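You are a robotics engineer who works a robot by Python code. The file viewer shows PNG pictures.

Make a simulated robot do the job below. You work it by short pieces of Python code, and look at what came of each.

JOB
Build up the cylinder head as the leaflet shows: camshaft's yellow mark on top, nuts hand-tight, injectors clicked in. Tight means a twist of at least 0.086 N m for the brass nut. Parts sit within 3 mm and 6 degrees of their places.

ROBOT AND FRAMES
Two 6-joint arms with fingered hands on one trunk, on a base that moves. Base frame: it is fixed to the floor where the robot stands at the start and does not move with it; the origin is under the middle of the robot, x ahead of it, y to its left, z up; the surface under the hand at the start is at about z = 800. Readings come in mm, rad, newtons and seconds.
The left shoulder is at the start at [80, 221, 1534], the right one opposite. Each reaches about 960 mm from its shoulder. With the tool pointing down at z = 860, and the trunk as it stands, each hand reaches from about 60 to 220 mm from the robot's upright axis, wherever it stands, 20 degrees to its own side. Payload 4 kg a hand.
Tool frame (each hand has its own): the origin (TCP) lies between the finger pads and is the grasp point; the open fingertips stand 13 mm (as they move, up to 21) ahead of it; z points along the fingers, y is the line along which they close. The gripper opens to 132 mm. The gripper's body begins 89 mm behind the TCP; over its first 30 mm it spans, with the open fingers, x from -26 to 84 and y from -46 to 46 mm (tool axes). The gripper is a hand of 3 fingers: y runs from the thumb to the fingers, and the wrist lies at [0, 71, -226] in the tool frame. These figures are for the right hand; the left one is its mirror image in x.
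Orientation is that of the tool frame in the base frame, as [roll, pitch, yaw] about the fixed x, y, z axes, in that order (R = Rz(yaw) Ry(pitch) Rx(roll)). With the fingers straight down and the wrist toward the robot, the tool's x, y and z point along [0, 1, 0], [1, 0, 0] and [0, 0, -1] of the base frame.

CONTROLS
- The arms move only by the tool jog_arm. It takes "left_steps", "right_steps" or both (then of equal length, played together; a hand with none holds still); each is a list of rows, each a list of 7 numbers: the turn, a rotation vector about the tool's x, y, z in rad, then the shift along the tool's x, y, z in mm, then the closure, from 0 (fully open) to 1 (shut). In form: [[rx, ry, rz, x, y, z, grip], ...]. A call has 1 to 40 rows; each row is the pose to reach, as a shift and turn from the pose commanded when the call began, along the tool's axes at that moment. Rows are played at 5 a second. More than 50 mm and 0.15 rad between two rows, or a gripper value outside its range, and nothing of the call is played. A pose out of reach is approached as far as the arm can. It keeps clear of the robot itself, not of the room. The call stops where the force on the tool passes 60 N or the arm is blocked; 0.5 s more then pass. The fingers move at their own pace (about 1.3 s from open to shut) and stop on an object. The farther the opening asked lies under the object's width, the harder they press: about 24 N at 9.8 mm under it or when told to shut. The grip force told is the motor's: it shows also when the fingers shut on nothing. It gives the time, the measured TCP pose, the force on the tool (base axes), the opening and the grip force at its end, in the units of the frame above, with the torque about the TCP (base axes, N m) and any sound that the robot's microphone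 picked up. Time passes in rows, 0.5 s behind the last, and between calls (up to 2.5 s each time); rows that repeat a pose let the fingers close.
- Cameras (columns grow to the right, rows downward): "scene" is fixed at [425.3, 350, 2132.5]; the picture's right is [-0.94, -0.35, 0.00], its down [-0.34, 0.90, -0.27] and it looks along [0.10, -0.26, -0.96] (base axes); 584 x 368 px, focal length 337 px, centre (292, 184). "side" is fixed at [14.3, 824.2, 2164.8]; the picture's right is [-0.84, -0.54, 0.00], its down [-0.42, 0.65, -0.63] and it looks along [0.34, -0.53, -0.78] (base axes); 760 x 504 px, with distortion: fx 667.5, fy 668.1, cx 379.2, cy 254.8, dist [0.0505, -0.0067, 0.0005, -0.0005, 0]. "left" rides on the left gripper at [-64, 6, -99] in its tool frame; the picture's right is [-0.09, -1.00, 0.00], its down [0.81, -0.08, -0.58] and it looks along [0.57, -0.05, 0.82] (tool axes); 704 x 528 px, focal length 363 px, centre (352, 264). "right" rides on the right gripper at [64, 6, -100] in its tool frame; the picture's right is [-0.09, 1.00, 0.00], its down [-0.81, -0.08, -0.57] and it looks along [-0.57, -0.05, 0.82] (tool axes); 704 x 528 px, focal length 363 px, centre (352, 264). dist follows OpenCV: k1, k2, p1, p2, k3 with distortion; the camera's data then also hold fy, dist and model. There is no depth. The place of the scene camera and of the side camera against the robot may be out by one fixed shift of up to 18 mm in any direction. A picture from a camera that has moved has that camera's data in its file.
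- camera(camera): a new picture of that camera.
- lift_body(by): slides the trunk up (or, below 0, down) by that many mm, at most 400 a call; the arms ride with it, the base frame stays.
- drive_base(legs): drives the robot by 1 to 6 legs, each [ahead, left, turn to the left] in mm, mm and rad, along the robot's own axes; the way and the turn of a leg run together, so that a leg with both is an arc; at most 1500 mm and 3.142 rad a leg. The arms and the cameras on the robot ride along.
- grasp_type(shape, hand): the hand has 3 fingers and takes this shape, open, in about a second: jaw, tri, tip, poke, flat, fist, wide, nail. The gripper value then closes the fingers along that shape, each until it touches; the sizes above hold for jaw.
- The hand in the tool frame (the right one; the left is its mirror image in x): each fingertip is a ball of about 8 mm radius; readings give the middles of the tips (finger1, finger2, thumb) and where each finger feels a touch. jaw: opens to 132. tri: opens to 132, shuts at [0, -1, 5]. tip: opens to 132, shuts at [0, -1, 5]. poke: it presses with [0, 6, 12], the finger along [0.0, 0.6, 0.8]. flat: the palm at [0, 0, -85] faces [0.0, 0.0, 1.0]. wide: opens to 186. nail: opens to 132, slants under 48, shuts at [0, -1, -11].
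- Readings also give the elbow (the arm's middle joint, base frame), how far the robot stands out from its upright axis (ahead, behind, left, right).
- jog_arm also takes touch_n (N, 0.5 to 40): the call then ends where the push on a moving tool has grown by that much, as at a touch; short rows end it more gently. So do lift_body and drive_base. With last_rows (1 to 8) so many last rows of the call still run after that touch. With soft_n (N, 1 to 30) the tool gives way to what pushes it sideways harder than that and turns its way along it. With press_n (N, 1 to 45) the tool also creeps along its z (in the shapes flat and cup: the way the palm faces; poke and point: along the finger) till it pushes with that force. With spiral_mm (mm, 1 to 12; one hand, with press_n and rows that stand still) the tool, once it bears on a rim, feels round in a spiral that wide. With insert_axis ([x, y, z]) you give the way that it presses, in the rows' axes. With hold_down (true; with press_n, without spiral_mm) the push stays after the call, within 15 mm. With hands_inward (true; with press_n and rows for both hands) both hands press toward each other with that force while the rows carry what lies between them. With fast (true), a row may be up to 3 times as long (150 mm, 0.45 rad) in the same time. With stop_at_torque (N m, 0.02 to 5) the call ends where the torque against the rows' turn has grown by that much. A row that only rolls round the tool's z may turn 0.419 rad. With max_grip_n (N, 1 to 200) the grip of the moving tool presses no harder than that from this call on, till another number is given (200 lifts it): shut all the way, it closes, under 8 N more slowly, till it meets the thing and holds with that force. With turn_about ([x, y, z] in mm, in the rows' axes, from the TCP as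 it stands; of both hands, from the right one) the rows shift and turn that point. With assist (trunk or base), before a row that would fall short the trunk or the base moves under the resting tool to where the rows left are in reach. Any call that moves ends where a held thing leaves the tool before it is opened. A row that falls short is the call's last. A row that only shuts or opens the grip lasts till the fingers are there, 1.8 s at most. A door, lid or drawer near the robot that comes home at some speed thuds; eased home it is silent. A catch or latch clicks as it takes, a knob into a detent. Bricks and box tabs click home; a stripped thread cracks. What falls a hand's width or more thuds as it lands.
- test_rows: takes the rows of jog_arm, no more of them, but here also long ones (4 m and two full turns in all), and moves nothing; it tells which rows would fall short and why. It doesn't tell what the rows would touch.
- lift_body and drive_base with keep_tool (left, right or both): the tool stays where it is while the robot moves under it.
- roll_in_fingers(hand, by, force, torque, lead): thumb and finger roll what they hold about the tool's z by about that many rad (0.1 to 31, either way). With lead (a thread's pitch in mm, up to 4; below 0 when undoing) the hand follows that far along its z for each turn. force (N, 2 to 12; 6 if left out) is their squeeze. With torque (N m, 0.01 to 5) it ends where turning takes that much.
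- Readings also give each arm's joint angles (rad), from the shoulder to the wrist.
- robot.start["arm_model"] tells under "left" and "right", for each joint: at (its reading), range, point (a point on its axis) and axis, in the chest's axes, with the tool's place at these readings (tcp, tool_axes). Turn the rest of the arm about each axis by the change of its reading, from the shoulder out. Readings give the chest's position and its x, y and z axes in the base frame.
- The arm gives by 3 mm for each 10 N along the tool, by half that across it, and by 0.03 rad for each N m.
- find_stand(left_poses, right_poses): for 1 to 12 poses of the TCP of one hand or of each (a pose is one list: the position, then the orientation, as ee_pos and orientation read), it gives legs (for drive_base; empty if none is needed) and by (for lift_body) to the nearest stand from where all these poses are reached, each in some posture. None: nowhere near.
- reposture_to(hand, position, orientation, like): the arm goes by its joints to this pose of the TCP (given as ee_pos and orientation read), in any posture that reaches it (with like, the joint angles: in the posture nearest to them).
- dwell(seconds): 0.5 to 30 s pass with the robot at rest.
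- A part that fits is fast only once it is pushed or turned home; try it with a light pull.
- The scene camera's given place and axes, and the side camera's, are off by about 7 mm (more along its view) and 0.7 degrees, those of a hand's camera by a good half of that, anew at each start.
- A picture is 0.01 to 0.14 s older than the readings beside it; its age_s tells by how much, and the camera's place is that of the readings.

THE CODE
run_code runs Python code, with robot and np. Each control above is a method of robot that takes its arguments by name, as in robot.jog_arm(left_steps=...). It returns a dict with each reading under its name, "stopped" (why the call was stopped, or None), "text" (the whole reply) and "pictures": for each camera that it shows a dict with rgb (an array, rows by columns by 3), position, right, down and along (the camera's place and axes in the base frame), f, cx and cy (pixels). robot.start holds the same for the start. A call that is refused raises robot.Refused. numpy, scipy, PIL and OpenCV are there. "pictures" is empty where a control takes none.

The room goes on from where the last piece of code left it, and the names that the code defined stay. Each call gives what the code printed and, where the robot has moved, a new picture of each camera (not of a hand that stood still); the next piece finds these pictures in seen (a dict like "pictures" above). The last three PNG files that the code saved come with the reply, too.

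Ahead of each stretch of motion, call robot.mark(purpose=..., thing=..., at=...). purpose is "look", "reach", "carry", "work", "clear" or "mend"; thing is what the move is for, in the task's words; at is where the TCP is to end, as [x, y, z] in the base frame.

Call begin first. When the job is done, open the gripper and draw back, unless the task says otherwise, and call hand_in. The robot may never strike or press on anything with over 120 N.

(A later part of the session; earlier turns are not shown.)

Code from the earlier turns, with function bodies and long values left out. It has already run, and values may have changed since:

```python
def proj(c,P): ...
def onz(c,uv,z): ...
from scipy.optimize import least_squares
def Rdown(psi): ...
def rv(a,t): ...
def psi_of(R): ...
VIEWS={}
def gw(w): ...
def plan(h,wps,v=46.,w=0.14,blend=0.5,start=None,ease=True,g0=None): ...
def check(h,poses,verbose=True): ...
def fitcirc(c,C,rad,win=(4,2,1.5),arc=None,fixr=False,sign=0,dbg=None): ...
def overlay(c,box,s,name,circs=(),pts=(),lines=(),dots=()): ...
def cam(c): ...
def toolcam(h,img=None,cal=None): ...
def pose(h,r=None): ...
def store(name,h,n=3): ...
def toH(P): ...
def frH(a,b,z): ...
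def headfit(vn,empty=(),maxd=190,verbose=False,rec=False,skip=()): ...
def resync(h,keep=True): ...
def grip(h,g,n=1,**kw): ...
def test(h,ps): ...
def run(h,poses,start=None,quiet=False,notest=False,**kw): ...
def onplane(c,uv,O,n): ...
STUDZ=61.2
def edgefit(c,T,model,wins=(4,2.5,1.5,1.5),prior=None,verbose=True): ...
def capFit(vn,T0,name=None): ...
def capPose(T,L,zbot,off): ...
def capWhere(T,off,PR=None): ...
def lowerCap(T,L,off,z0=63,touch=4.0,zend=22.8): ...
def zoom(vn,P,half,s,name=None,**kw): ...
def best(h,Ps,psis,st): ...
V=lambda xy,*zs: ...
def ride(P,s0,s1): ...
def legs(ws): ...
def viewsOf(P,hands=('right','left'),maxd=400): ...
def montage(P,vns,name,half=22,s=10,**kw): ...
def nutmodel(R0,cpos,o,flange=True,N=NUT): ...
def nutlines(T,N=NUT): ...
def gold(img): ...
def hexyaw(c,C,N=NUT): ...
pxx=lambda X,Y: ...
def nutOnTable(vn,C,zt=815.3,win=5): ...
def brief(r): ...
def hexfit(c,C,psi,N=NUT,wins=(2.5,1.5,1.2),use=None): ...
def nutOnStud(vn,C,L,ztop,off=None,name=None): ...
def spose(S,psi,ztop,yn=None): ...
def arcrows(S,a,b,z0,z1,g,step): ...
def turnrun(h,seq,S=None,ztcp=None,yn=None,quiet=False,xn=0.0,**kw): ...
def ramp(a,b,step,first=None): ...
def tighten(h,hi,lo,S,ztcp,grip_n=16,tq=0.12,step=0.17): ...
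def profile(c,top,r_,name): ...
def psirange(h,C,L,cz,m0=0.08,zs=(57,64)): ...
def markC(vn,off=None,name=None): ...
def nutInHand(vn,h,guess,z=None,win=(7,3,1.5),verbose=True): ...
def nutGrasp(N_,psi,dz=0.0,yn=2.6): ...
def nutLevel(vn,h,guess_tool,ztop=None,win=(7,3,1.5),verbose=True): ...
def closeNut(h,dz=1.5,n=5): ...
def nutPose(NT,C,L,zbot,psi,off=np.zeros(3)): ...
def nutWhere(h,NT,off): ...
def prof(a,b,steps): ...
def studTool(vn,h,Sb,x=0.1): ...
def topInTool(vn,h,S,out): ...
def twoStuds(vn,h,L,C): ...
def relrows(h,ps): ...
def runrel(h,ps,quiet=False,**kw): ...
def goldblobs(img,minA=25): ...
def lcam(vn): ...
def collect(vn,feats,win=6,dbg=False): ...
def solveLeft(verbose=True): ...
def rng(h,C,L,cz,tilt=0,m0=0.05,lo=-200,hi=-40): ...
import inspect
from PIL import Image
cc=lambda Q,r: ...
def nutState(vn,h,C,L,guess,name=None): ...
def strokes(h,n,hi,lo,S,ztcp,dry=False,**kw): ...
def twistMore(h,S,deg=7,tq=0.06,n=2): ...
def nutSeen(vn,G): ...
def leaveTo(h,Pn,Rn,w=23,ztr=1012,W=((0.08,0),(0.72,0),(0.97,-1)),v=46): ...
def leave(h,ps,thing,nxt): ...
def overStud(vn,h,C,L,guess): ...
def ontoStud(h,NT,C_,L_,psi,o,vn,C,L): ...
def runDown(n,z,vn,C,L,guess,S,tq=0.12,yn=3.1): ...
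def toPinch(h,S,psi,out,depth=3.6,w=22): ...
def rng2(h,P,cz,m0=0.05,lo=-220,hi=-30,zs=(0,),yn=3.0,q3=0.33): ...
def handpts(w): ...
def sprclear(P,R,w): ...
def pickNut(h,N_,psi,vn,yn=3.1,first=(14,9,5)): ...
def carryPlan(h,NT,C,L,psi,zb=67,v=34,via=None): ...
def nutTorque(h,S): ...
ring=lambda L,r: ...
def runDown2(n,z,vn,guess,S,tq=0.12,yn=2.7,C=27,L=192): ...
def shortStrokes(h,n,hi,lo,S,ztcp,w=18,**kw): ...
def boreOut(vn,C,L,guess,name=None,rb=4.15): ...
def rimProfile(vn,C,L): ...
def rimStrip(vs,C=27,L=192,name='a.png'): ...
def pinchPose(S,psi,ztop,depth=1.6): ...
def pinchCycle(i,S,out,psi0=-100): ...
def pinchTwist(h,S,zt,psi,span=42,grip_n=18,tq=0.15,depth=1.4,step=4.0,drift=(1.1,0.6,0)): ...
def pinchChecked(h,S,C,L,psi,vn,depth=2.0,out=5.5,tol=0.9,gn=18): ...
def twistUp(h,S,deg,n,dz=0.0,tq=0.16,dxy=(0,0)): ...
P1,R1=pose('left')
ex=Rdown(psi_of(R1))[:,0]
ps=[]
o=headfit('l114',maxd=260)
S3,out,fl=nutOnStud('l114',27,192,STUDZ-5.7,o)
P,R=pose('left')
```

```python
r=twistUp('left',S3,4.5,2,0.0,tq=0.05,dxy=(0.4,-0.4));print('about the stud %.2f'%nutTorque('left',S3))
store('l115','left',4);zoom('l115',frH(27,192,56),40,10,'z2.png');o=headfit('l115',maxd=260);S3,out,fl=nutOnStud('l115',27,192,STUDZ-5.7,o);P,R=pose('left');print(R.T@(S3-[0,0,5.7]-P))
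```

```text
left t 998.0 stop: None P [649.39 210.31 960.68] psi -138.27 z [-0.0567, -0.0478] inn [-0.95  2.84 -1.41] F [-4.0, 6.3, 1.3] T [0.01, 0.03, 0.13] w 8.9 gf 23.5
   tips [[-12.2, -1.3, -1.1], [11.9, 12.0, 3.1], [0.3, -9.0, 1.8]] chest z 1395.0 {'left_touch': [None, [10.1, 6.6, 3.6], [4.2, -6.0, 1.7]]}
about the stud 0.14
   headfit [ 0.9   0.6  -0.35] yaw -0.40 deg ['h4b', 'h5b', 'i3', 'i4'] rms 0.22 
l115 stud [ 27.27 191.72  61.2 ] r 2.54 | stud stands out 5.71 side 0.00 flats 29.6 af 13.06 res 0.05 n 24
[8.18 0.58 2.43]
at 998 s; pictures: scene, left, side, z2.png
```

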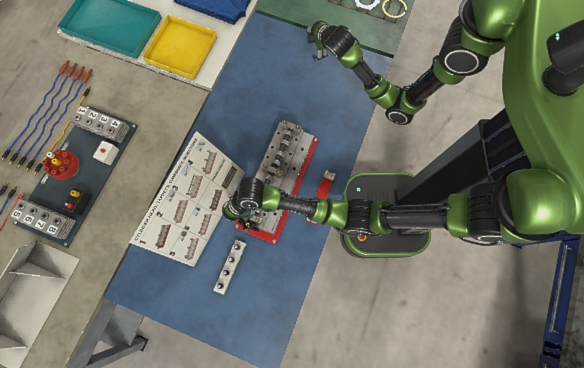

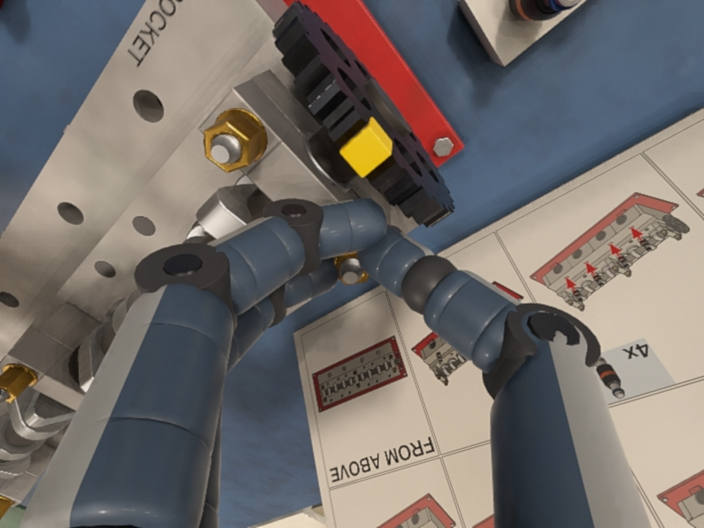

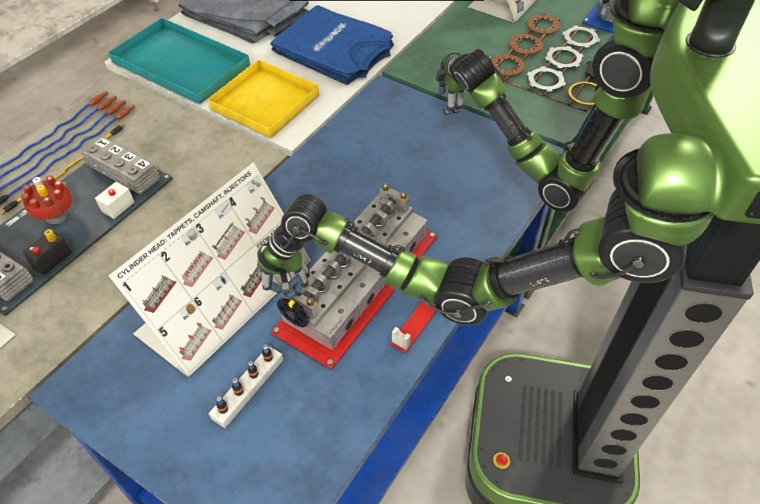

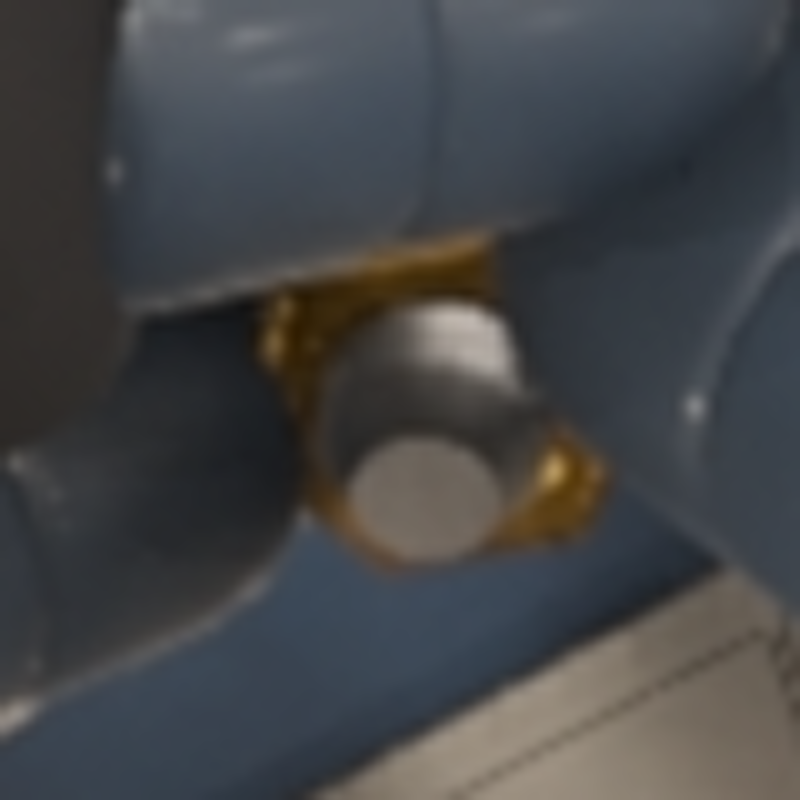

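```python
a=overlay(cam('l81'),(400,385,480,445),10,None);a=a[::-1,::-1]
b=overlay(cam('l81'),(280,290,420,380),7,None)[::-1,::-1]
d=overlay(cam('l80'),(540,265,680,345),7,None)[::-1,::-1]
H=np.zeros((1240,1800,3),np.uint8);H[:600,:800]=a;H[:630,810:1790]=b;H[640:1200,:980]=d
e=overlay(cam('l39'),(275,340,405,425),6,None)[::-1,::-1];H[640:640+510,1000:1780]=e
Image.fromarray(H).save('a.png')
overlay(cam('l77'),(190,310,440,528),4,'b.png')
overlay(cam('l80'),(480,30,704,160),5,'c.png')
```

```text
at 998 s; pictures: a.png, b.png, c.png
```

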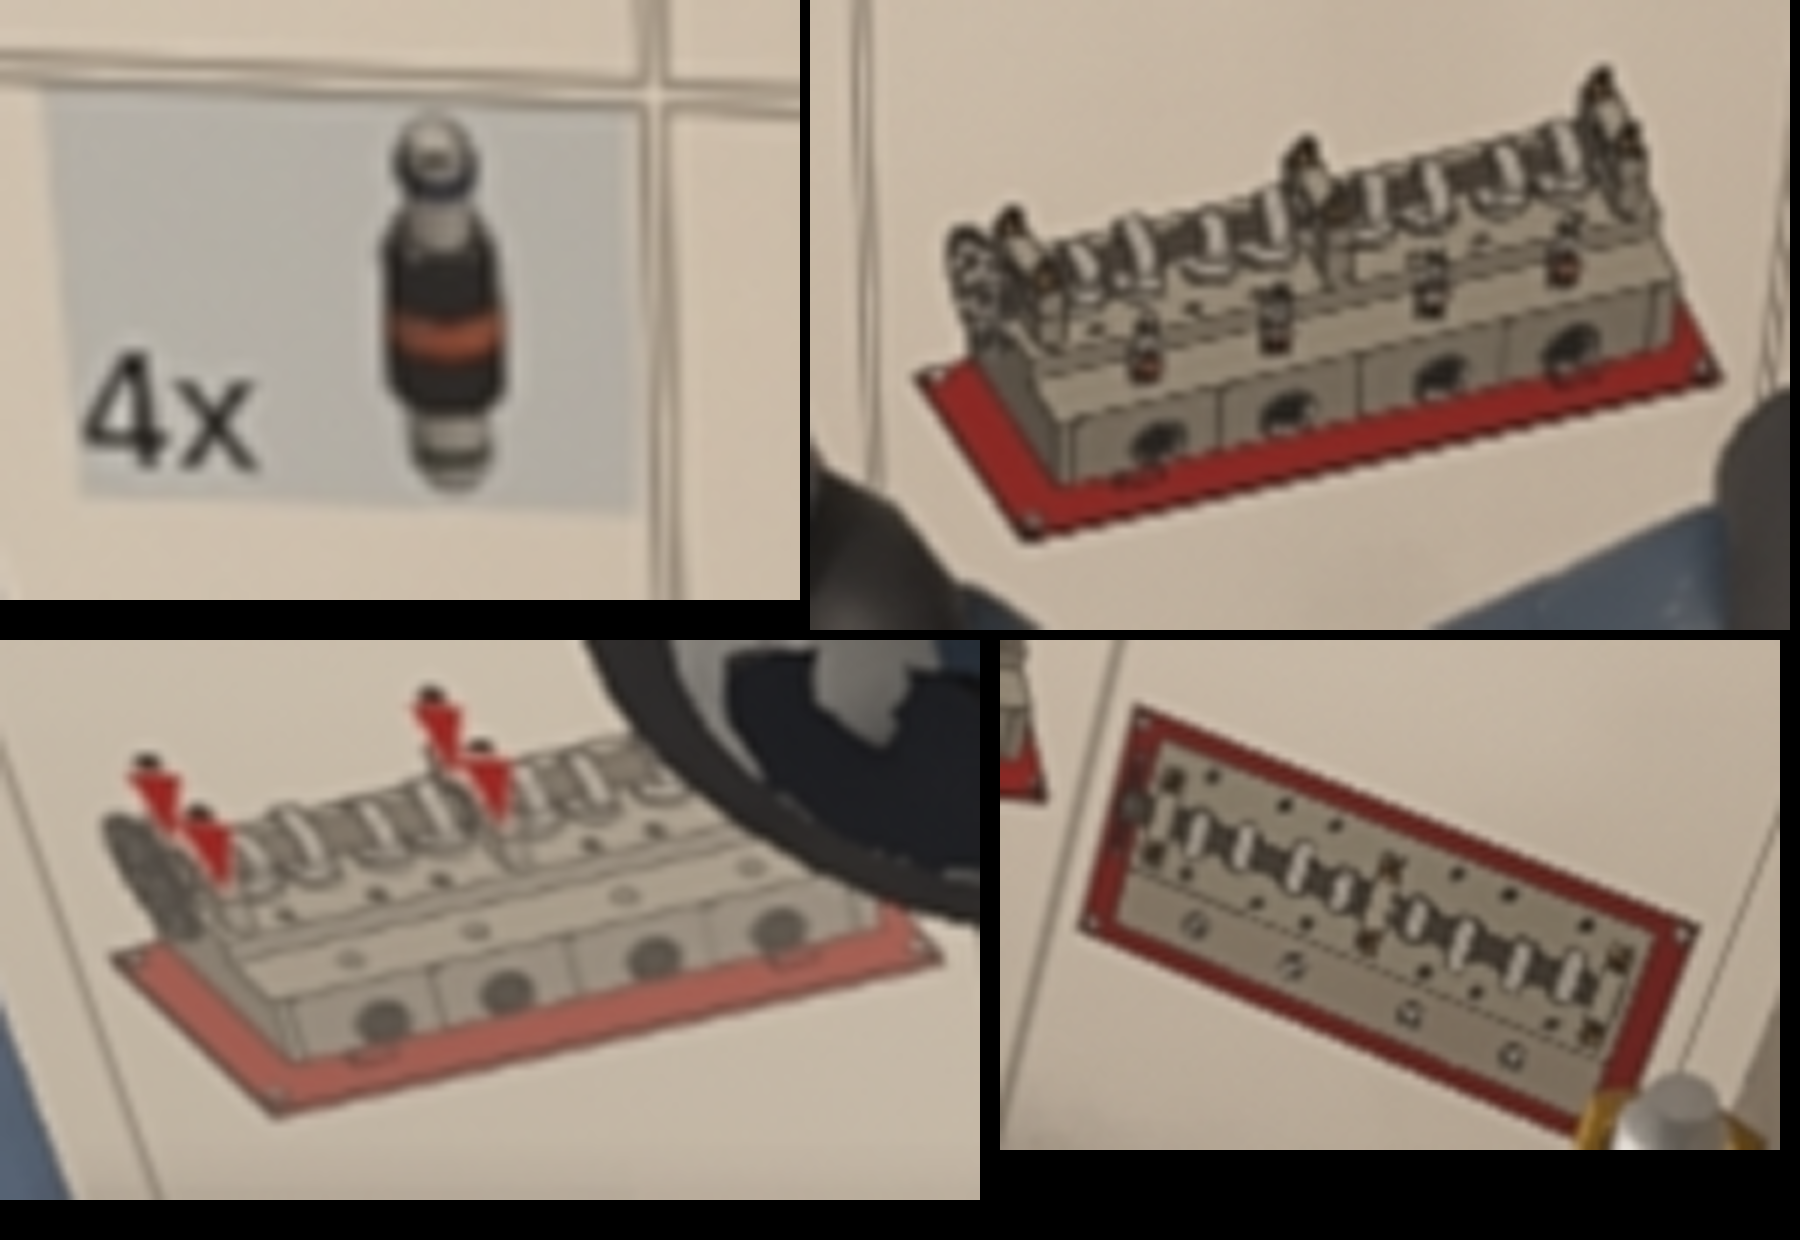

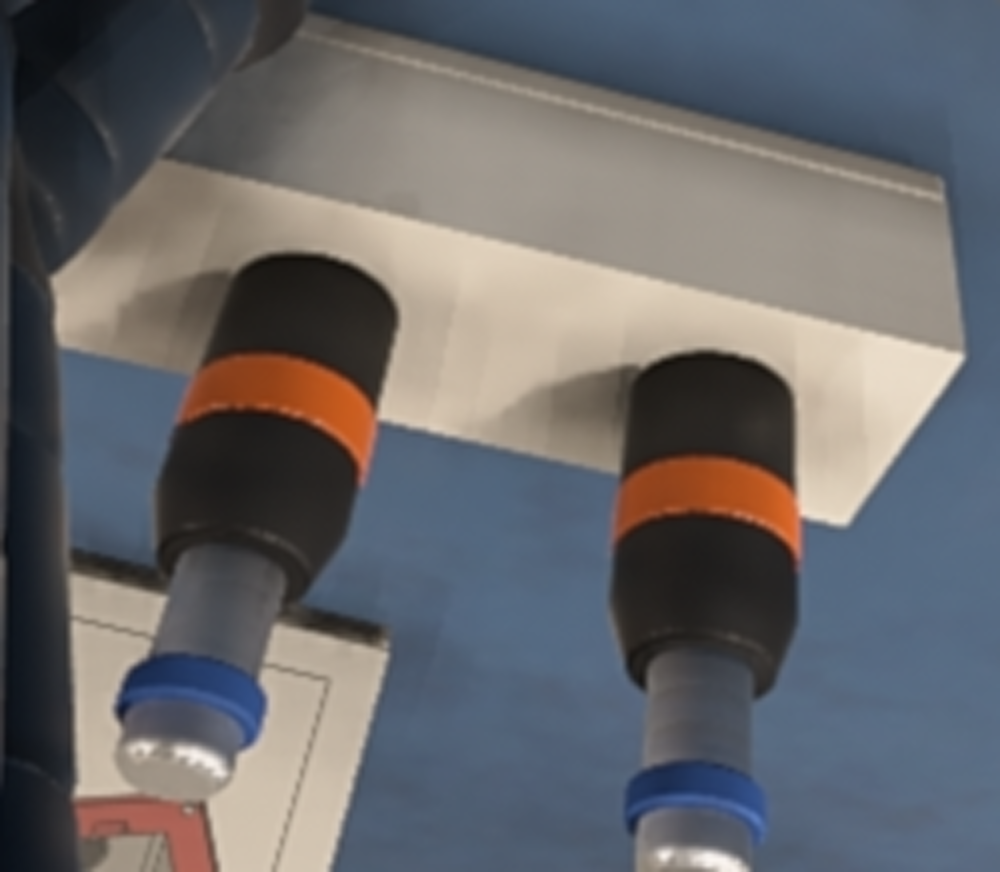

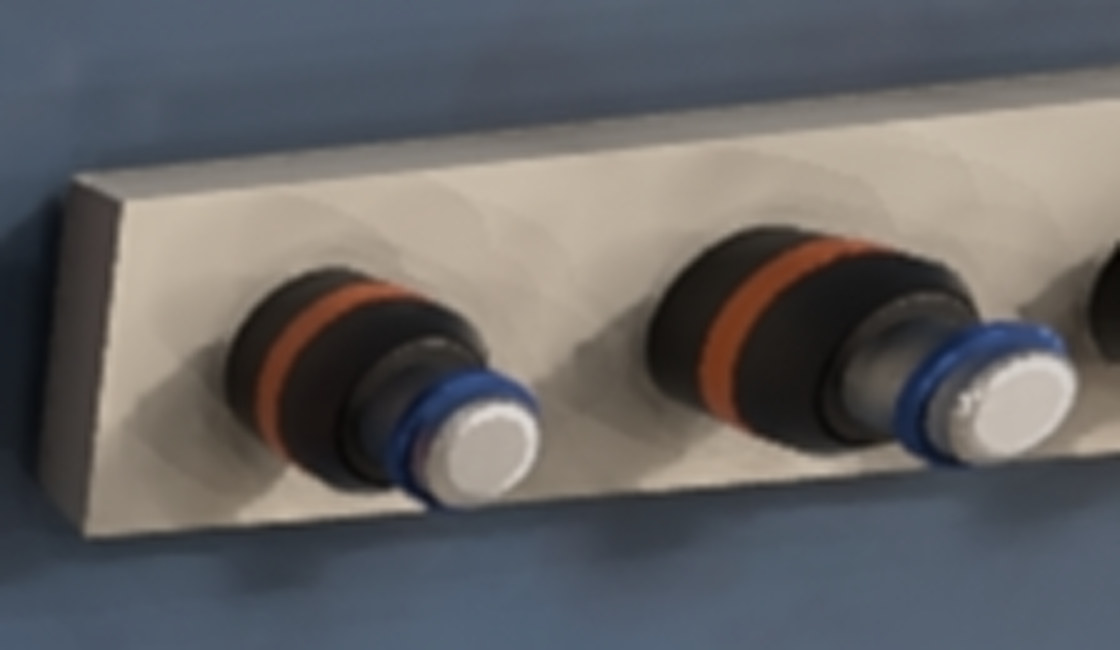

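```python
IJ=[np.array(p,float) for p in((647,316,877),(649,366,877),(650,415,877),(651,465,877))]
seenI={}
for vn,v in VIEWS.items():
    if v['hand']!='left': continue
    c=cam(vn)
    for i,p in enumerate(IJ):
        d=p-c['position']
        if d@c['along']<20: continue
        uv=proj(c,p)[0]
        if 10<uv[0]<694 and 10<uv[1]<520: seenI.setdefault(i,[]).append((vn,int(np.linalg.norm(d))))
for i in seenI: print(i,seenI[i])
overlay(cam('l57'),(0,0,704,528),2,'a.png',pts=IJ)
```

```text
0 [('l14', 461), ('l15', 804), ('l16', 376), ('l17', 349), ('l18', 528), ('l19', 469), ('l20', 469), ('l38', 398), ('l57', 314), ('l58', 266), ('l80', 235), ('l81', 218), ('l90', 210), ('l92', 217), ('l94', 216), ('l96', 216), ('l98', 216), ('l103', 209), ('l104', 209), ('l104b', 209), ('l105', 203), ('l111', 207)]
1 [('l14', 448), ('l15', 795), ('l16', 379), ('l17', 352), ('l18', 530), ('l19', 472), ('l20', 472), ('l57', 301), ('l77', 174), ('l80', 259)]
2 [('l14', 441), ('l15', 789), ('l16', 387), ('l17', 361), ('l18', 536), ('l19', 478), ('l20', 478), ('l57', 294), ('l77', 165)]
3 [('l14', 439), ('l15', 786), ('l16', 402), ('l17', 376), ('l18', 546), ('l19', 490), ('l20', 490), ('l57', 296)]
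at 998 s; pictures: a.png
```

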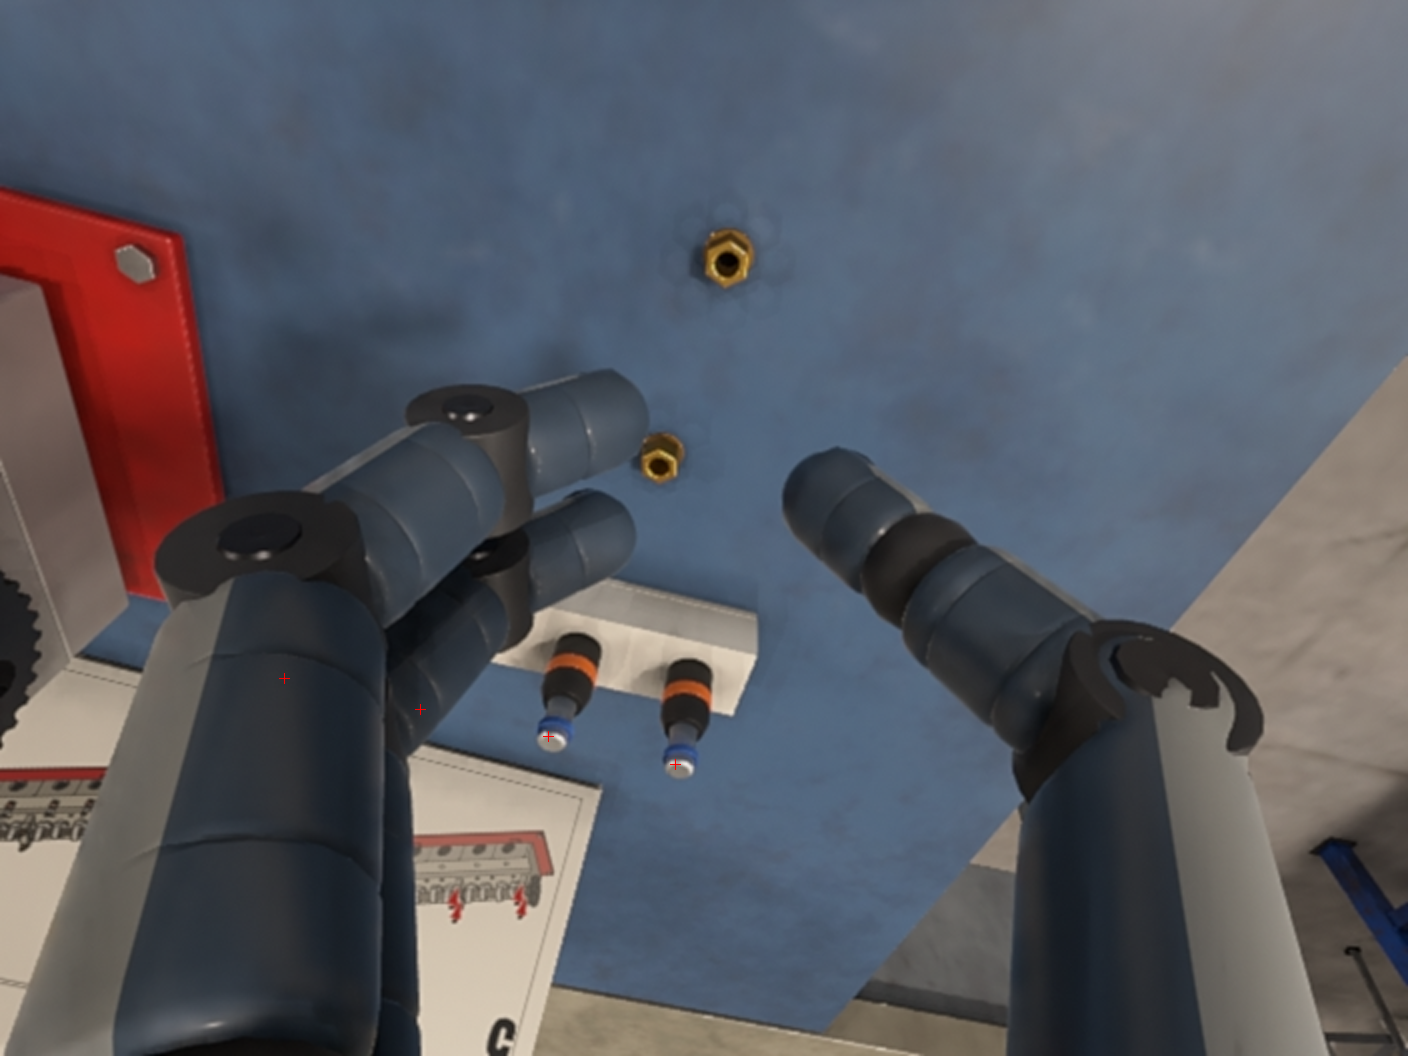

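```python
obsI=[('l80',0,(578.8,119.4)),('l80',1,(685.2,110.6)),('l77',2,(234,503)),('l57',2,(276,371)),('l57',3,(340,384.5))]
for vn in('l81','l90','l103','l111'):
    c=cam(vn);G=onz(cam('l80'),(578.8,119.4),880);f=fitcirc(c,G,4.6,win=(4,2,1.5),sign=-1);obsI.append((vn,0,tuple(proj(c,f[0])[0])));print(vn,f)
def fI(x):
    return np.concatenate([proj(cam(vn),np.r_[x[0]+i*x[3]*np.cos(x[2]),x[1]+i*x[3]*np.sin(x[2]),x[4]])[0]-uv for vn,i,uv in obsI]+[[(x[3]-50)*3]])
s=least_squares(fI,[647,316,np.radians(88.8),50,878]);print(s.x,np.degrees(s.x[2]),s.fun.round(1))
x=s.x;IJ=[np.r_[x[0]+i*x[3]*np.cos(x[2]),x[1]+i*x[3]*np.sin(x[2]),x[4]] for i in range(4)];print(IJ)
c=cam('l77')
def axisz(c,uv,P,rad):
    """height at which the near side of a circle of this radius is seen at uv"""
    d=(c['position']-P)*[1,1,0];d/=np.linalg.norm(d);return onplane(c,uv,P+d*rad,d)[2]
T=lambda p:(190+p[0]/4,310+p[1]/4)
for nm,p,rad in(('body bottom',(708,351),9.5),('band lo',(707,456),9.6),('band hi',(707,513),9.6),('shoulder top',(700,634),6.8),('ring lo',(697,760),6.5),('ring hi',(696,800),6.5),('top edge',(694,855),5.0)):
    print(nm,round(axisz(c,T(p),IJ[3],rad),1))
for nm,a,b in(('body',(622,470),(797,490)),('body hi',(610,600),(798,610)),('neck',(645,710),(753,715)),('ring',(624,805),(768,820))):
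    d=(c['position']-IJ[3])*[1,1,0];d/=np.linalg.norm(d);A=onplane(c,T(a),IJ[3],d);B=onplane(c,T(b),IJ[3],d);print(nm,np.linalg.norm((A-B)[:2]).round(1),((A+B)/2).round(1))
print('rack corner',onz(c,T((942,178)),802),onplane(c,T((963,355)),onz(c,T((942,178)),802),np.array([1.,0,0])))
```

```text
l81 (array([648.13, 315.53, 880.  ]), np.float64(5.176783296461763), 0.15517586745681858, 70)
l90 (array([647.75, 316.7 , 880.  ]), np.float64(4.395568373547884), 0.24557851526339441, 70)
l103 (array([648.14, 317.09, 880.  ]), np.float64(4.393349029969221), 0.23663448389007838, 70)
l111 (array([648.83, 317.11, 880.  ]), np.float64(4.44399394978656), 0.22579565695936504, 66)
[648.32 316.98   1.56  50.02 879.93] 89.51499219101966 [-1.9  0.1 -1.8 -1.5  0.2  0.4  0.1  0.4  0.4  0.2  3.1  0.   0.6  1.2 -0.4  0.5 -0.5 -1.1  0.1]
[array([648.32, 316.98, 879.93]), array([648.74, 367.  , 879.93]), array([649.16, 417.02, 879.93]), array([649.59, 467.03, 879.93])]
body bottom 829.8
band lo 843.3
band hi 849.9
shoulder top 861.2
ring lo 872.7
ring hi 876.1
top edge 880.1
body 20.5 [649.8 466.2 840.4]
body hi 20.4 [649.8 466.1 854.8]
neck 11.1 [649.9 466.1 865.7]
ring 14.0 [649.8 466.1 874.7]
rack corner [632.11 491.95 802.  ] [632.11 491.79 829.03]
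at 998 s; pictures: none, as the robot has not moved
```

```python
o=headfit('l47',maxd=260);c=cam('l47')
ln=lambda C,z:np.array([frH(C,L,z) for L in np.linspace(-100,100,9)])+o
overlay(c,(130,20,560,220),3,'a.png',lines=[ln(-48,0),ln(-48,-18),ln(-90,-18)],circs=[(frH(-68,L,-18)+o,7.2) for L in(-52,52)])
o2=headfit('l84',maxd=260);c=cam('l84')
ln=lambda C,z:np.array([frH(C,L,z) for L in np.linspace(-20,205,9)])+o2
overlay(c,(30,0,280,330),3,'b.png',lines=[ln(-48,0),ln(-48,-18),ln(-90,-18)],circs=[(frH(-68,L,-18)+o2,7.2) for L in(140,52)])
for cz in(1394,1360,1330,1300,1270):
    print(cz,'holes',[rng2('left',frH(-68,L,5),cz,zs=(0,30),lo=-170) for L in(-140,-52,52,140)])
    print('     rack',[rng2('left',p-[0,0,25],cz,zs=(0,30),lo=-170) for p in IJ])
```

```text
headfit [ 0.22  0.67 -0.18] yaw -0.13 deg ['h1b', 'h2b', 'h3a', 'h4b', 'h5a', 'h5b', 'i1', 'i2', 'i3'] rms 0.31 
   headfit [-0.29 -0.81 -0.1 ] yaw -0.13 deg ['h4a', 'h5a', 'i3', 'i4'] rms 0.22 
1394 holes ['-106..-170(64)', '-100..-170(70)', '-90..-168(78)', '-78..-158(80)']
     rack ['-84..-148(64) -166..-170(4)', '-100..-144(44) -162..-170(8)', '-128..-142(14) -158..-170(12)', '-']
1360 holes ['-112..-170(58)', '-106..-170(64)', '-96..-168(72)', '-84..-158(74)']
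     rack ['-72..-148(76) -166..-170(4)', '-86..-144(58) -162..-170(8)', '-106..-140(34) -158..-170(12)', '-']
1330 holes ['-118..-170(52)', '-112..-170(58)', '-102..-166(64)', '-90..-156(66)']
     rack ['-62..-146(84) -168..-170(2)', '-76..-144(68) -164..-170(6)', '-94..-140(46) -160..-170(10)', '-124..-138(14) -154..-168(14)']
1300 holes ['-124..-170(46)', '-118..-170(52)', '-108..-166(58)', '-96..-156(60)']
     rack ['-52..-146(94) -168..-170(2)', '-68..-142(74) -164..-170(6)', '-84..-140(56) -160..-170(10)', '-108..-136(28) -156..-170(14)']
1270 holes ['-130..-170(40)', '-124..-170(46)', '-114..-164(50)', '-102..-156(54)']
     rack ['-44..-146(102) -168..-170(2)', '-60..-142(82) -164..-170(6)', '-76..-140(64) -160..-170(10)', '-98..-136(38) -156..-170(14)']
at 998 s; pictures: a.png, b.png
```

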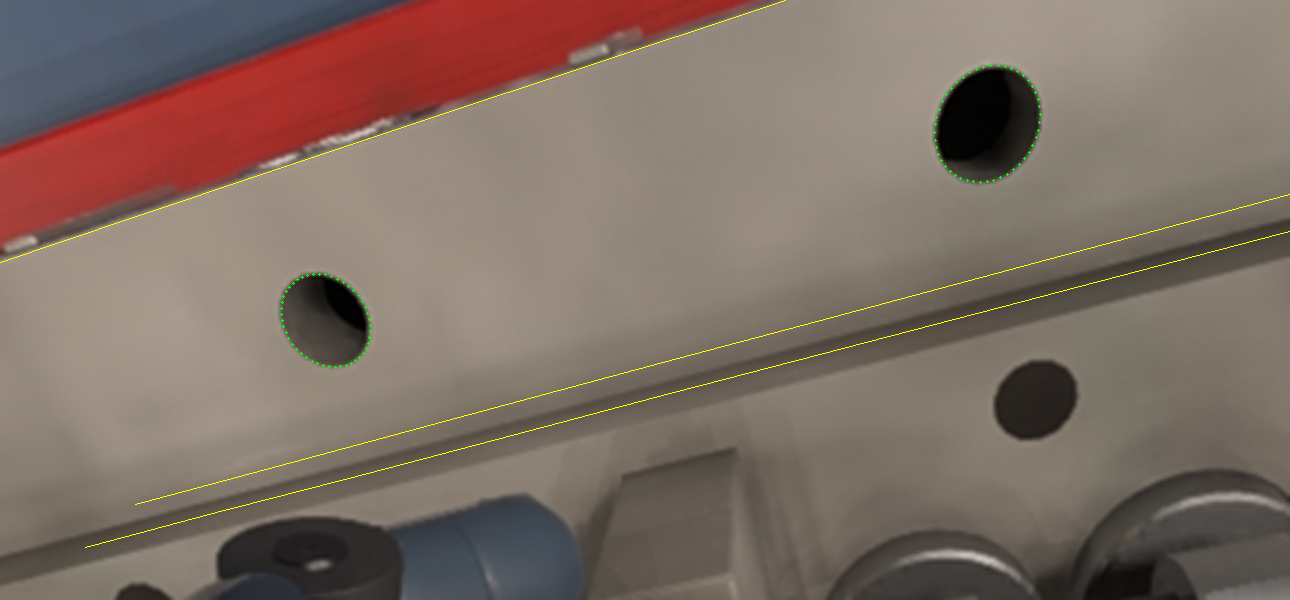

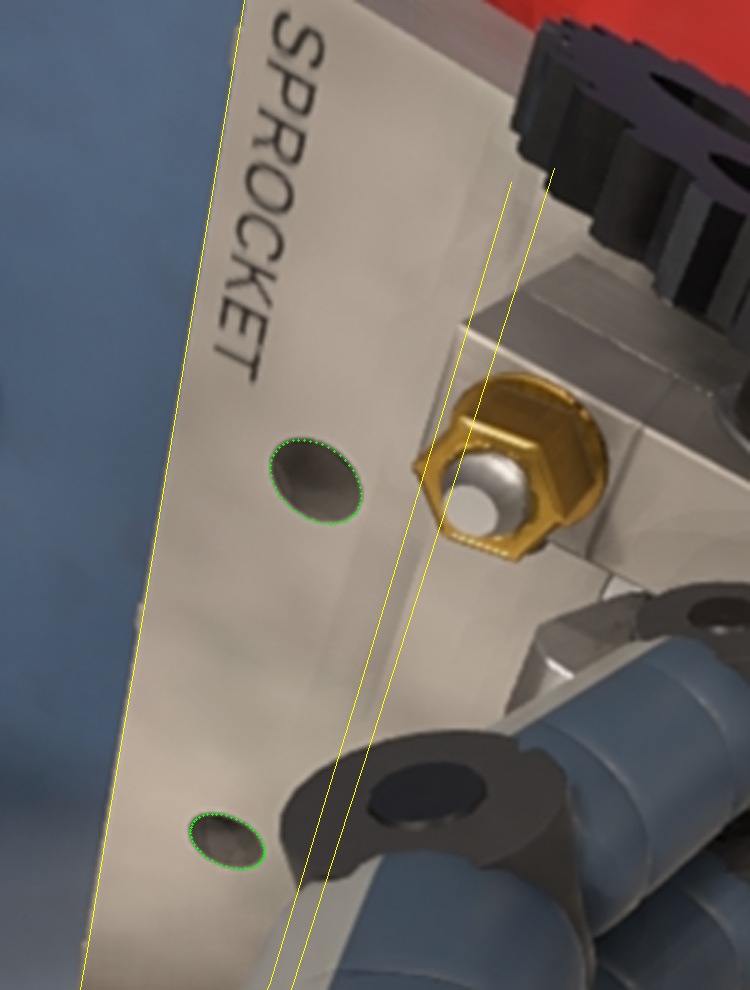

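```python
def handpts(w):
    out=[];yt=-(w/2+9);yf=w/2+8
    for (x,y0,s) in((0,yt,-1),(12,yf,1),(-12,yf,1)):
        A=[(y0,4.5,8.3),(y0+s*12,-14,9.8),(y0+s*26,-39,12.0),(s*34,-95,12.5)]
        for (a,b) in zip(A[:-1],A[1:]):
            for u in np.linspace(0,1,8): q=np.array(a)*(1-u)+np.array(b)*u;out.append((x,q[0],q[1],q[2]))
    return np.array(out)
def boxd(W,lo_,hi_): return np.linalg.norm(np.maximum(np.maximum(np.array(lo_)-W,W-np.array(hi_)),0),axis=1)
def headclear(P,R,w,inj=()):
    H=handpts(w);W=np.array([toH(P+R@h_[:3]) for h_ in H]);d={}
    d['deck']=boxd(W,(-44,-210,-100),(55,210,0));d['ledge']=boxd(W,(-90,-210,-100),(0,210,-18))
    d['cam']=np.hypot(W[:,0],W[:,2]-24.3)-25
    for L in(-192,0,192):
        d['cap%d'%L]=boxd(W,(-38,L-9,0),(38,L+9,43.5));d['nut%d'%L]=boxd(W,(-35,L-8,43),(-19,L+8,61.5))
    d['spr']=np.hypot(np.maximum(np.hypot(W[:,0],W[:,2]-24.3)-41,0),np.maximum(np.maximum(219.5-W[:,1],W[:,1]-228),0))
    for L in inj: d['inj%d'%L]=boxd(W,(-78,L-10,-18),(-58,L+10,33))
    k=min(d,key=lambda k:(d[k]-H[:,3]).min());return round(float((d[k]-H[:,3]).min()),1),k
for L in(-140,-52,52,140):
    for w in(30,16):
        print(L,w,[(a,)+headclear(frH(-68,L,8)-Rdown(a)@[0,1.5,0],Rdown(a),w,[x for x in(-140,-52,52,140) if x!=L]) for a in range(-90,-131,-10)])
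```

```text
-140 30 [(-90, 3.8, 'deck'), (-100, 7.5, 'deck'), (-110, 7.8, 'deck'), (-120, 3.9, 'deck'), (-130, 0.4, 'deck')]
-140 16 [(-90, 3.9, 'deck'), (-100, 6.5, 'deck'), (-110, 9.4, 'deck'), (-120, 7.0, 'deck'), (-130, 4.4, 'deck')]
-52 30 [(-90, 3.8, 'deck'), (-100, 7.5, 'deck'), (-110, 1.8, 'cap0'), (-120, -5.8, 'cap0'), (-130, -8.1, 'nut0')]
-52 16 [(-90, 3.9, 'deck'), (-100, 6.5, 'deck'), (-110, 4.0, 'cap0'), (-120, -1.9, 'cap0'), (-130, -2.7, 'cap0')]
52 30 [(-90, 3.8, 'deck'), (-100, 7.5, 'deck'), (-110, 7.8, 'deck'), (-120, 3.9, 'deck'), (-130, 0.4, 'deck')]
52 16 [(-90, 3.9, 'deck'), (-100, 6.5, 'deck'), (-110, 9.4, 'deck'), (-120, 7.0, 'deck'), (-130, 4.4, 'deck')]
140 30 [(-90, 3.8, 'deck'), (-100, 7.5, 'deck'), (-110, 1.8, 'cap192'), (-120, -5.8, 'cap192'), (-130, -8.1, 'nut192')]
140 16 [(-90, 3.9, 'deck'), (-100, 6.5, 'deck'), (-110, 4.0, 'cap192'), (-120, -1.9, 'cap192'), (-130, -2.7, 'cap192')]
at 998 s; pictures: none, as the robot has not moved
```

```python
YI=2.3;ZG=854.5
def injGrasp(I,psi,dz=0.): R=Rdown(psi);return np.r_[I[:2],ZG+dz]-YI*R[:,1],R
def rackclear(P,R,w,others):
    H=handpts(w);W=P+H[:,:3]@R.T;m=99
    for I in others:
        rr=np.hypot(W[:,0]-I[0],W[:,1]-I[1])
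        for rad,zt in((10.2,858),(7,880)): m=min(m,(np.hypot(np.maximum(rr-rad,0),np.maximum(W[:,2]-zt,0))-H[:,3]).min())
    return round(float(m),1)
print([(a,rackclear(*injGrasp(IJ[0],a),28,IJ[1:]),headclear(*injGrasp(IJ[0],a),28)) for a in(-110,-118,-125,-132)])
robot.mark(purpose='clear',thing='brass nut',at=[float(x) for x in pose('left')[0]+[0,0,16]])
r=grip('left',gw(17));resync('left',keep=True)
P,R=pose('left');Pn,Rn=injGrasp(IJ[0],-126,44);g=gw(28)
ps=[(P+[0,-0.5,7],R,gw(17)),(P+[0,-0.5,20],R,gw(17))]
ps+=plan('left',[(np.r_[P[0],P[1]+12,1000],R,gw(22)),(np.r_[Pn[0],Pn[1]-22,995],Rn,g),(Pn+[0,0,40],Rn,g),(Pn,Rn,g)],v=40,start=ps[-1][:2],g0=gw(17))
for p in ps: print(np.round(p[0]),round(psi_of(p[1])),headclear(p[0],p[1],132*(1-p[2])))
check('left',ps);test('left',ps)
```

```text
[(-110, -0.9, (-33.2, 'cam')), (-118, 5.3, (-29.2, 'cam')), (-125, 10.4, (-28.2, 'cam')), (-132, 14.4, (-32.5, 'cam'))]
left t 1000.0 stop: None P [649.34 210.15 960.53] psi -138.18 z [-0.058, -0.0475] inn [-0.33 -1.1  -1.  ] F [-0.3, 1.7, 0.5] T [0.03, 0.0, 0.0] w 15.4 gf 0.1
   tips [[-12.0, 4.4, 0.5], [11.7, 15.4, 5.2], [0.7, -13.0, 2.6]] chest z 1394.0 {'left_mean force': [-2.54, 2.46, 0.52], 'left_touch': [None, None, [5.5, -5.1, 3.4]], 'right_mean force': [-0.16, -0.15, -0.17]}
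[649. 209. 967.] -138 (3.4, 'cam')
[649. 209. 980.] -138 (12.2, 'spr')
[649. 226. 993.] -137 (15.4, 'spr')
[649. 262. 997.] -132 (18.7, 'spr')
[650. 295. 985.] -127 (20.3, 'cam')
[650. 312. 953.] -126 (-12.2, 'cam')
[650. 318. 914.] -126 (-27.3, 'cam')
[650. 319. 898.] -126 (-29.7, 'cam')
8 rows; min margin 0.35 j6 at row 2; elbow min 1116; max joint step 0.10
at 1000 s; pictures: scene, left, side
```

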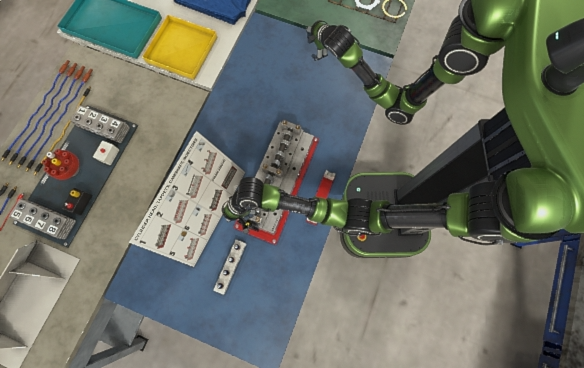

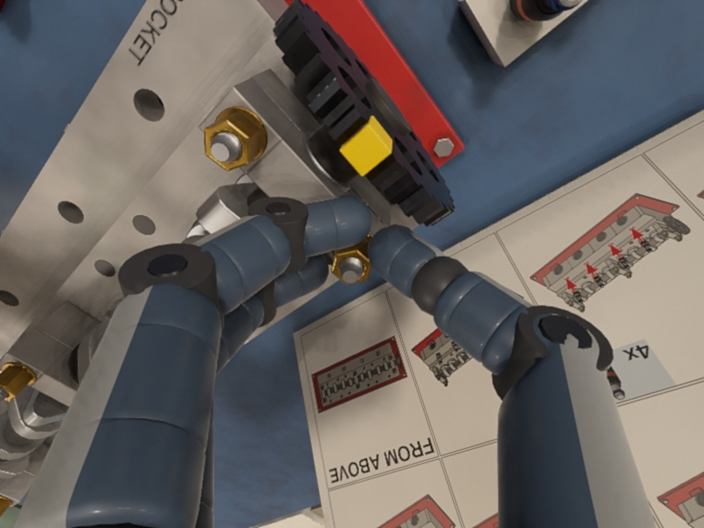

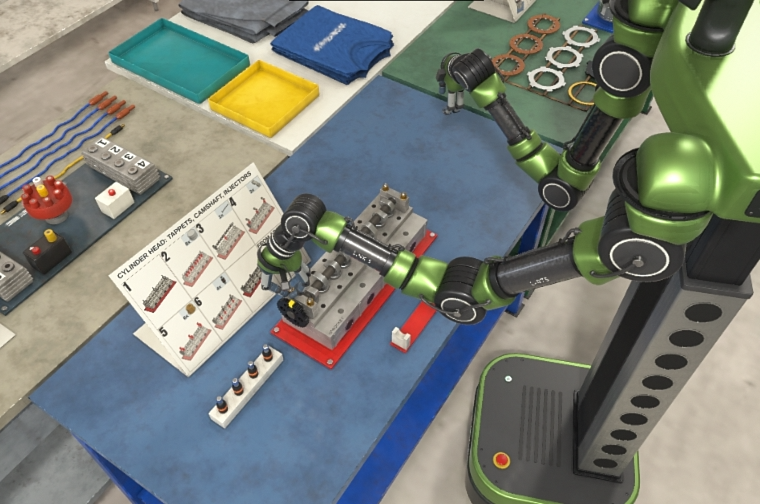

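```python
src=inspect.getsource(headclear).replace("d['cam']=np.hypot(W[:,0],W[:,2]-24.3)-25","d['cam']=np.hypot(np.maximum(np.hypot(W[:,0],W[:,2]-24.3)-25,0),np.maximum(np.abs(W[:,1])-228,0))")
exec(src)
P,R=pose('left');Pn,Rn=injGrasp(IJ[0],-126,44);g=gw(28)
ps=[(P+[0,-0.5,1.5],R,gw(22)),(P+[0,-0.5,8],R,gw(22)),(P+[0,-0.5,21],R,gw(22))]
ps+=plan('left',[(np.r_[P[0],P[1]+12,1000],R,gw(24)),(np.r_[Pn[0],Pn[1]-22,995],Rn,g),(Pn+[0,0,40],Rn,g),(Pn,Rn,g)],v=40,start=ps[-1][:2],g0=gw(22))
cl=[headclear(p[0],p[1],132*(1-p[2])) for p in ps];print(cl,headclear(*injGrasp(IJ[0],-126),28))
assert min(c_[0] for c_ in cl[1:])>0
r=runrel('left',ps[:3],quiet=True)
robot.mark(purpose='reach',thing='injector',at=[float(x) for x in Pn])
r=run('left',ps[3:]);print(r['stopped'])
store('l116','left',6)
def injTop(vn,G,name=None):
    c=cam(vn);f=fitcirc(c,np.r_[G[:2],880.0],4.4,win=(8,3,1.5),sign=-1)
    if name: zoom(vn,f[0]-[0,0,18],80,6,name,circs=injCircs(f[0]))
    print(vn,'top',f[0],np.round(f[1:],2));return f[0]
def injCircs(T): return [(T,4.4),(T-[0,0,4],7),(T-[0,0,18.8],7),(T-[0,0,30.1],10.25),(T-[0,0,36.7],10.25),(T-[0,0,50.2],10.2)]
T1=injTop('l116',IJ[0],'z.png')
```

```text
[(-2.0, 'cam'), (4.5, 'cam'), (13.0, 'spr'), (15.9, 'spr'), (18.6, 'spr'), (25.8, 'spr'), (22.7, 'spr'), (20.7, 'spr'), (21.1, 'cam')] (21.1, 'spr')
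left t 1003.4 stop: None P [649.75 319.02 897.72] psi -126.10 z [-0.001, -0.0013] inn [ 0.14  0.28 -1.27] F [0.0, 0.1, 0.6] T [0.01, 0.02, 0.03] w 28.2 gf 0.1
   tips [[-12.1, 21.4, 4.8], [11.5, 20.7, 5.1], [0.3, -22.9, 3.5]] chest z 1394.0 {}
None
l116 top [649.11 316.68 880.  ] [ 5.05  0.22 63.  ]
at 1003 s; pictures: scene, left, side, z.png
```

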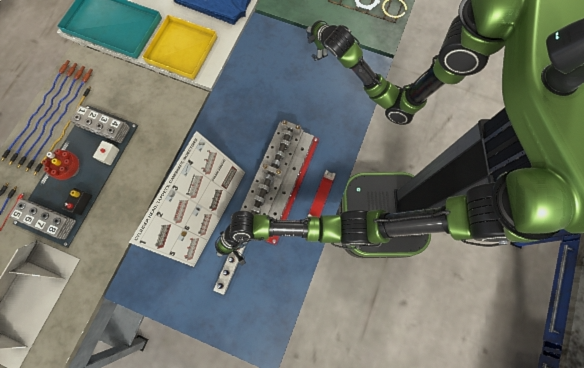

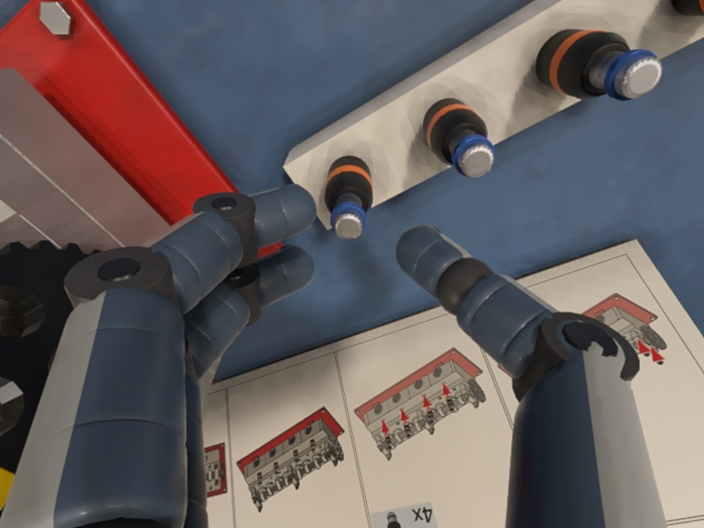

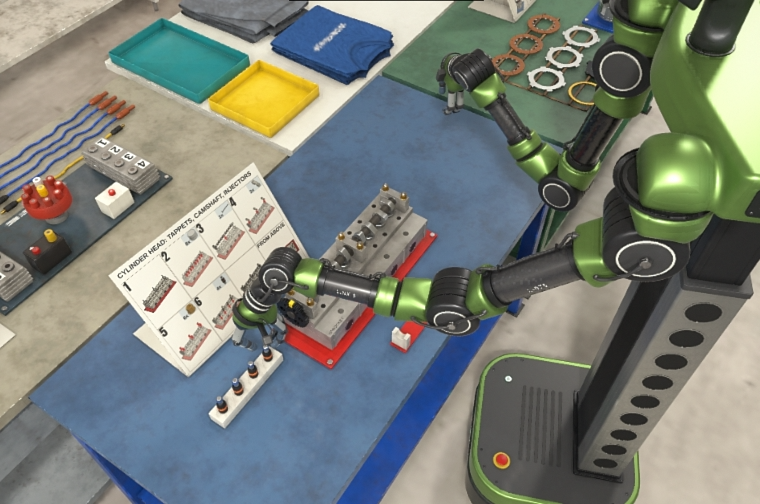

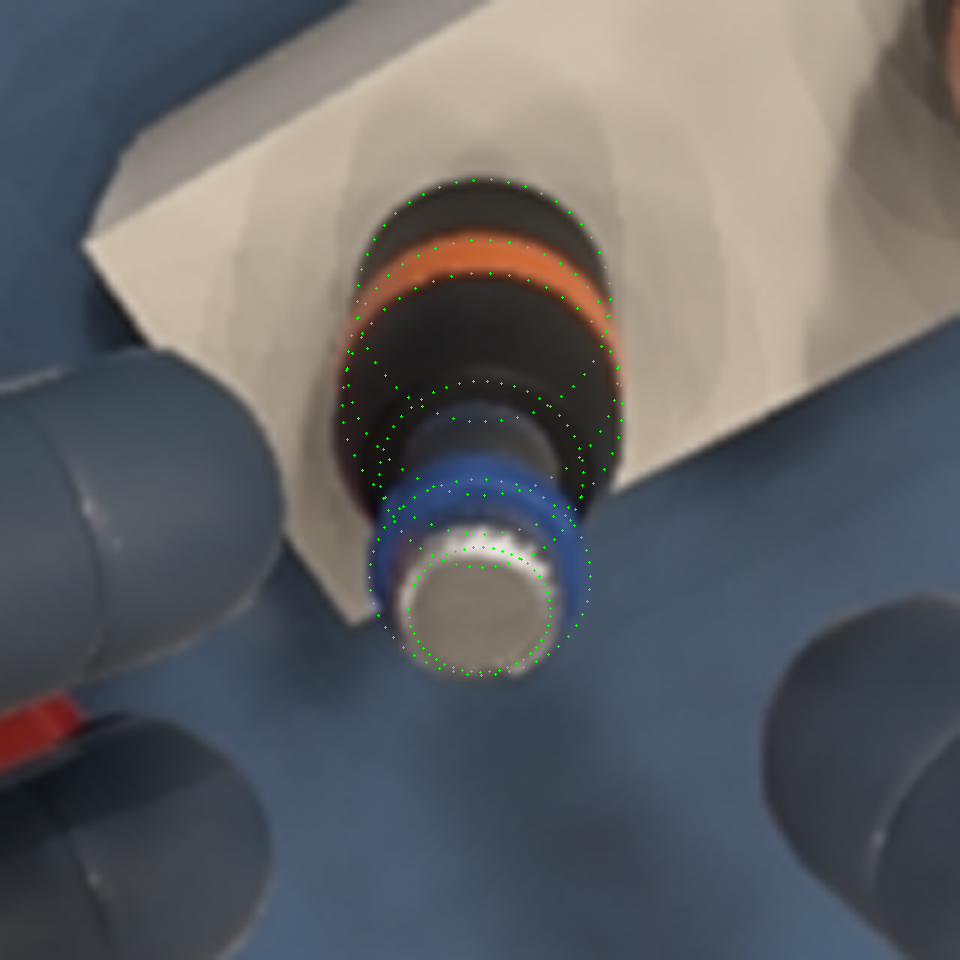

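```python
def injInTool(vn,h,zt=-25.5,name=None,y=YI):
    """top face of the injector, taken to lie at tool z=zt"""
    c=toolcam(h,VIEWS[vn]['rgb']);f=fitcirc(c,np.array([0,y,zt]),4.6,win=(14,5,2),sign=-1)
    return f
for i in(1,2): IJ[i]=injTop('l116',IJ[i])
IJ[0]=T1
psi=-126;Pg,Rg=injGrasp(T1,psi)
robot.mark(purpose='reach',thing='injector',at=[float(x) for x in Pg])
ps=[injGrasp(T1,psi,dz)+(gw(28),) for dz in(36,24,12,4,0)]
r=runrel('left',ps)
store('l117','left',4);P,R=pose('left')
c=cam('l117');f=fitcirc(c,T1,4.7,win=(12,4,2),sign=-1);print(f,R.T@(f[0]-P))
zoom('l117',T1-[0,0,22],100,5,'z.png',circs=injCircs(f[0]))
```

```text
l116 top [650.   365.99 880.  ] [ 5.16  0.28 65.  ]
l116 top [650.94 416.45 880.  ] [ 4.59  0.24 61.  ]
left t 1004.8 stop: None P [650.86 318.31 854.82] psi -126.04 z [-0.0004, -0.0007] inn [ 1.6  -0.93  1.29] F [0.4, 0.5, 0.0] T [0.01, -0.01, 0.01] w 28.2 gf 0.0
   tips [[-12.1, 21.4, 4.8], [11.5, 20.7, 5.1], [0.3, -22.9, 3.5]] chest z 1394.0 {}
(array([646.59, 318.14, 880.  ]), np.float64(4.94076460915575), 0.27533090427810686, 61) [ -3.35   2.67 -25.18]
at 1005 s; pictures: scene, left, side, z.png
```

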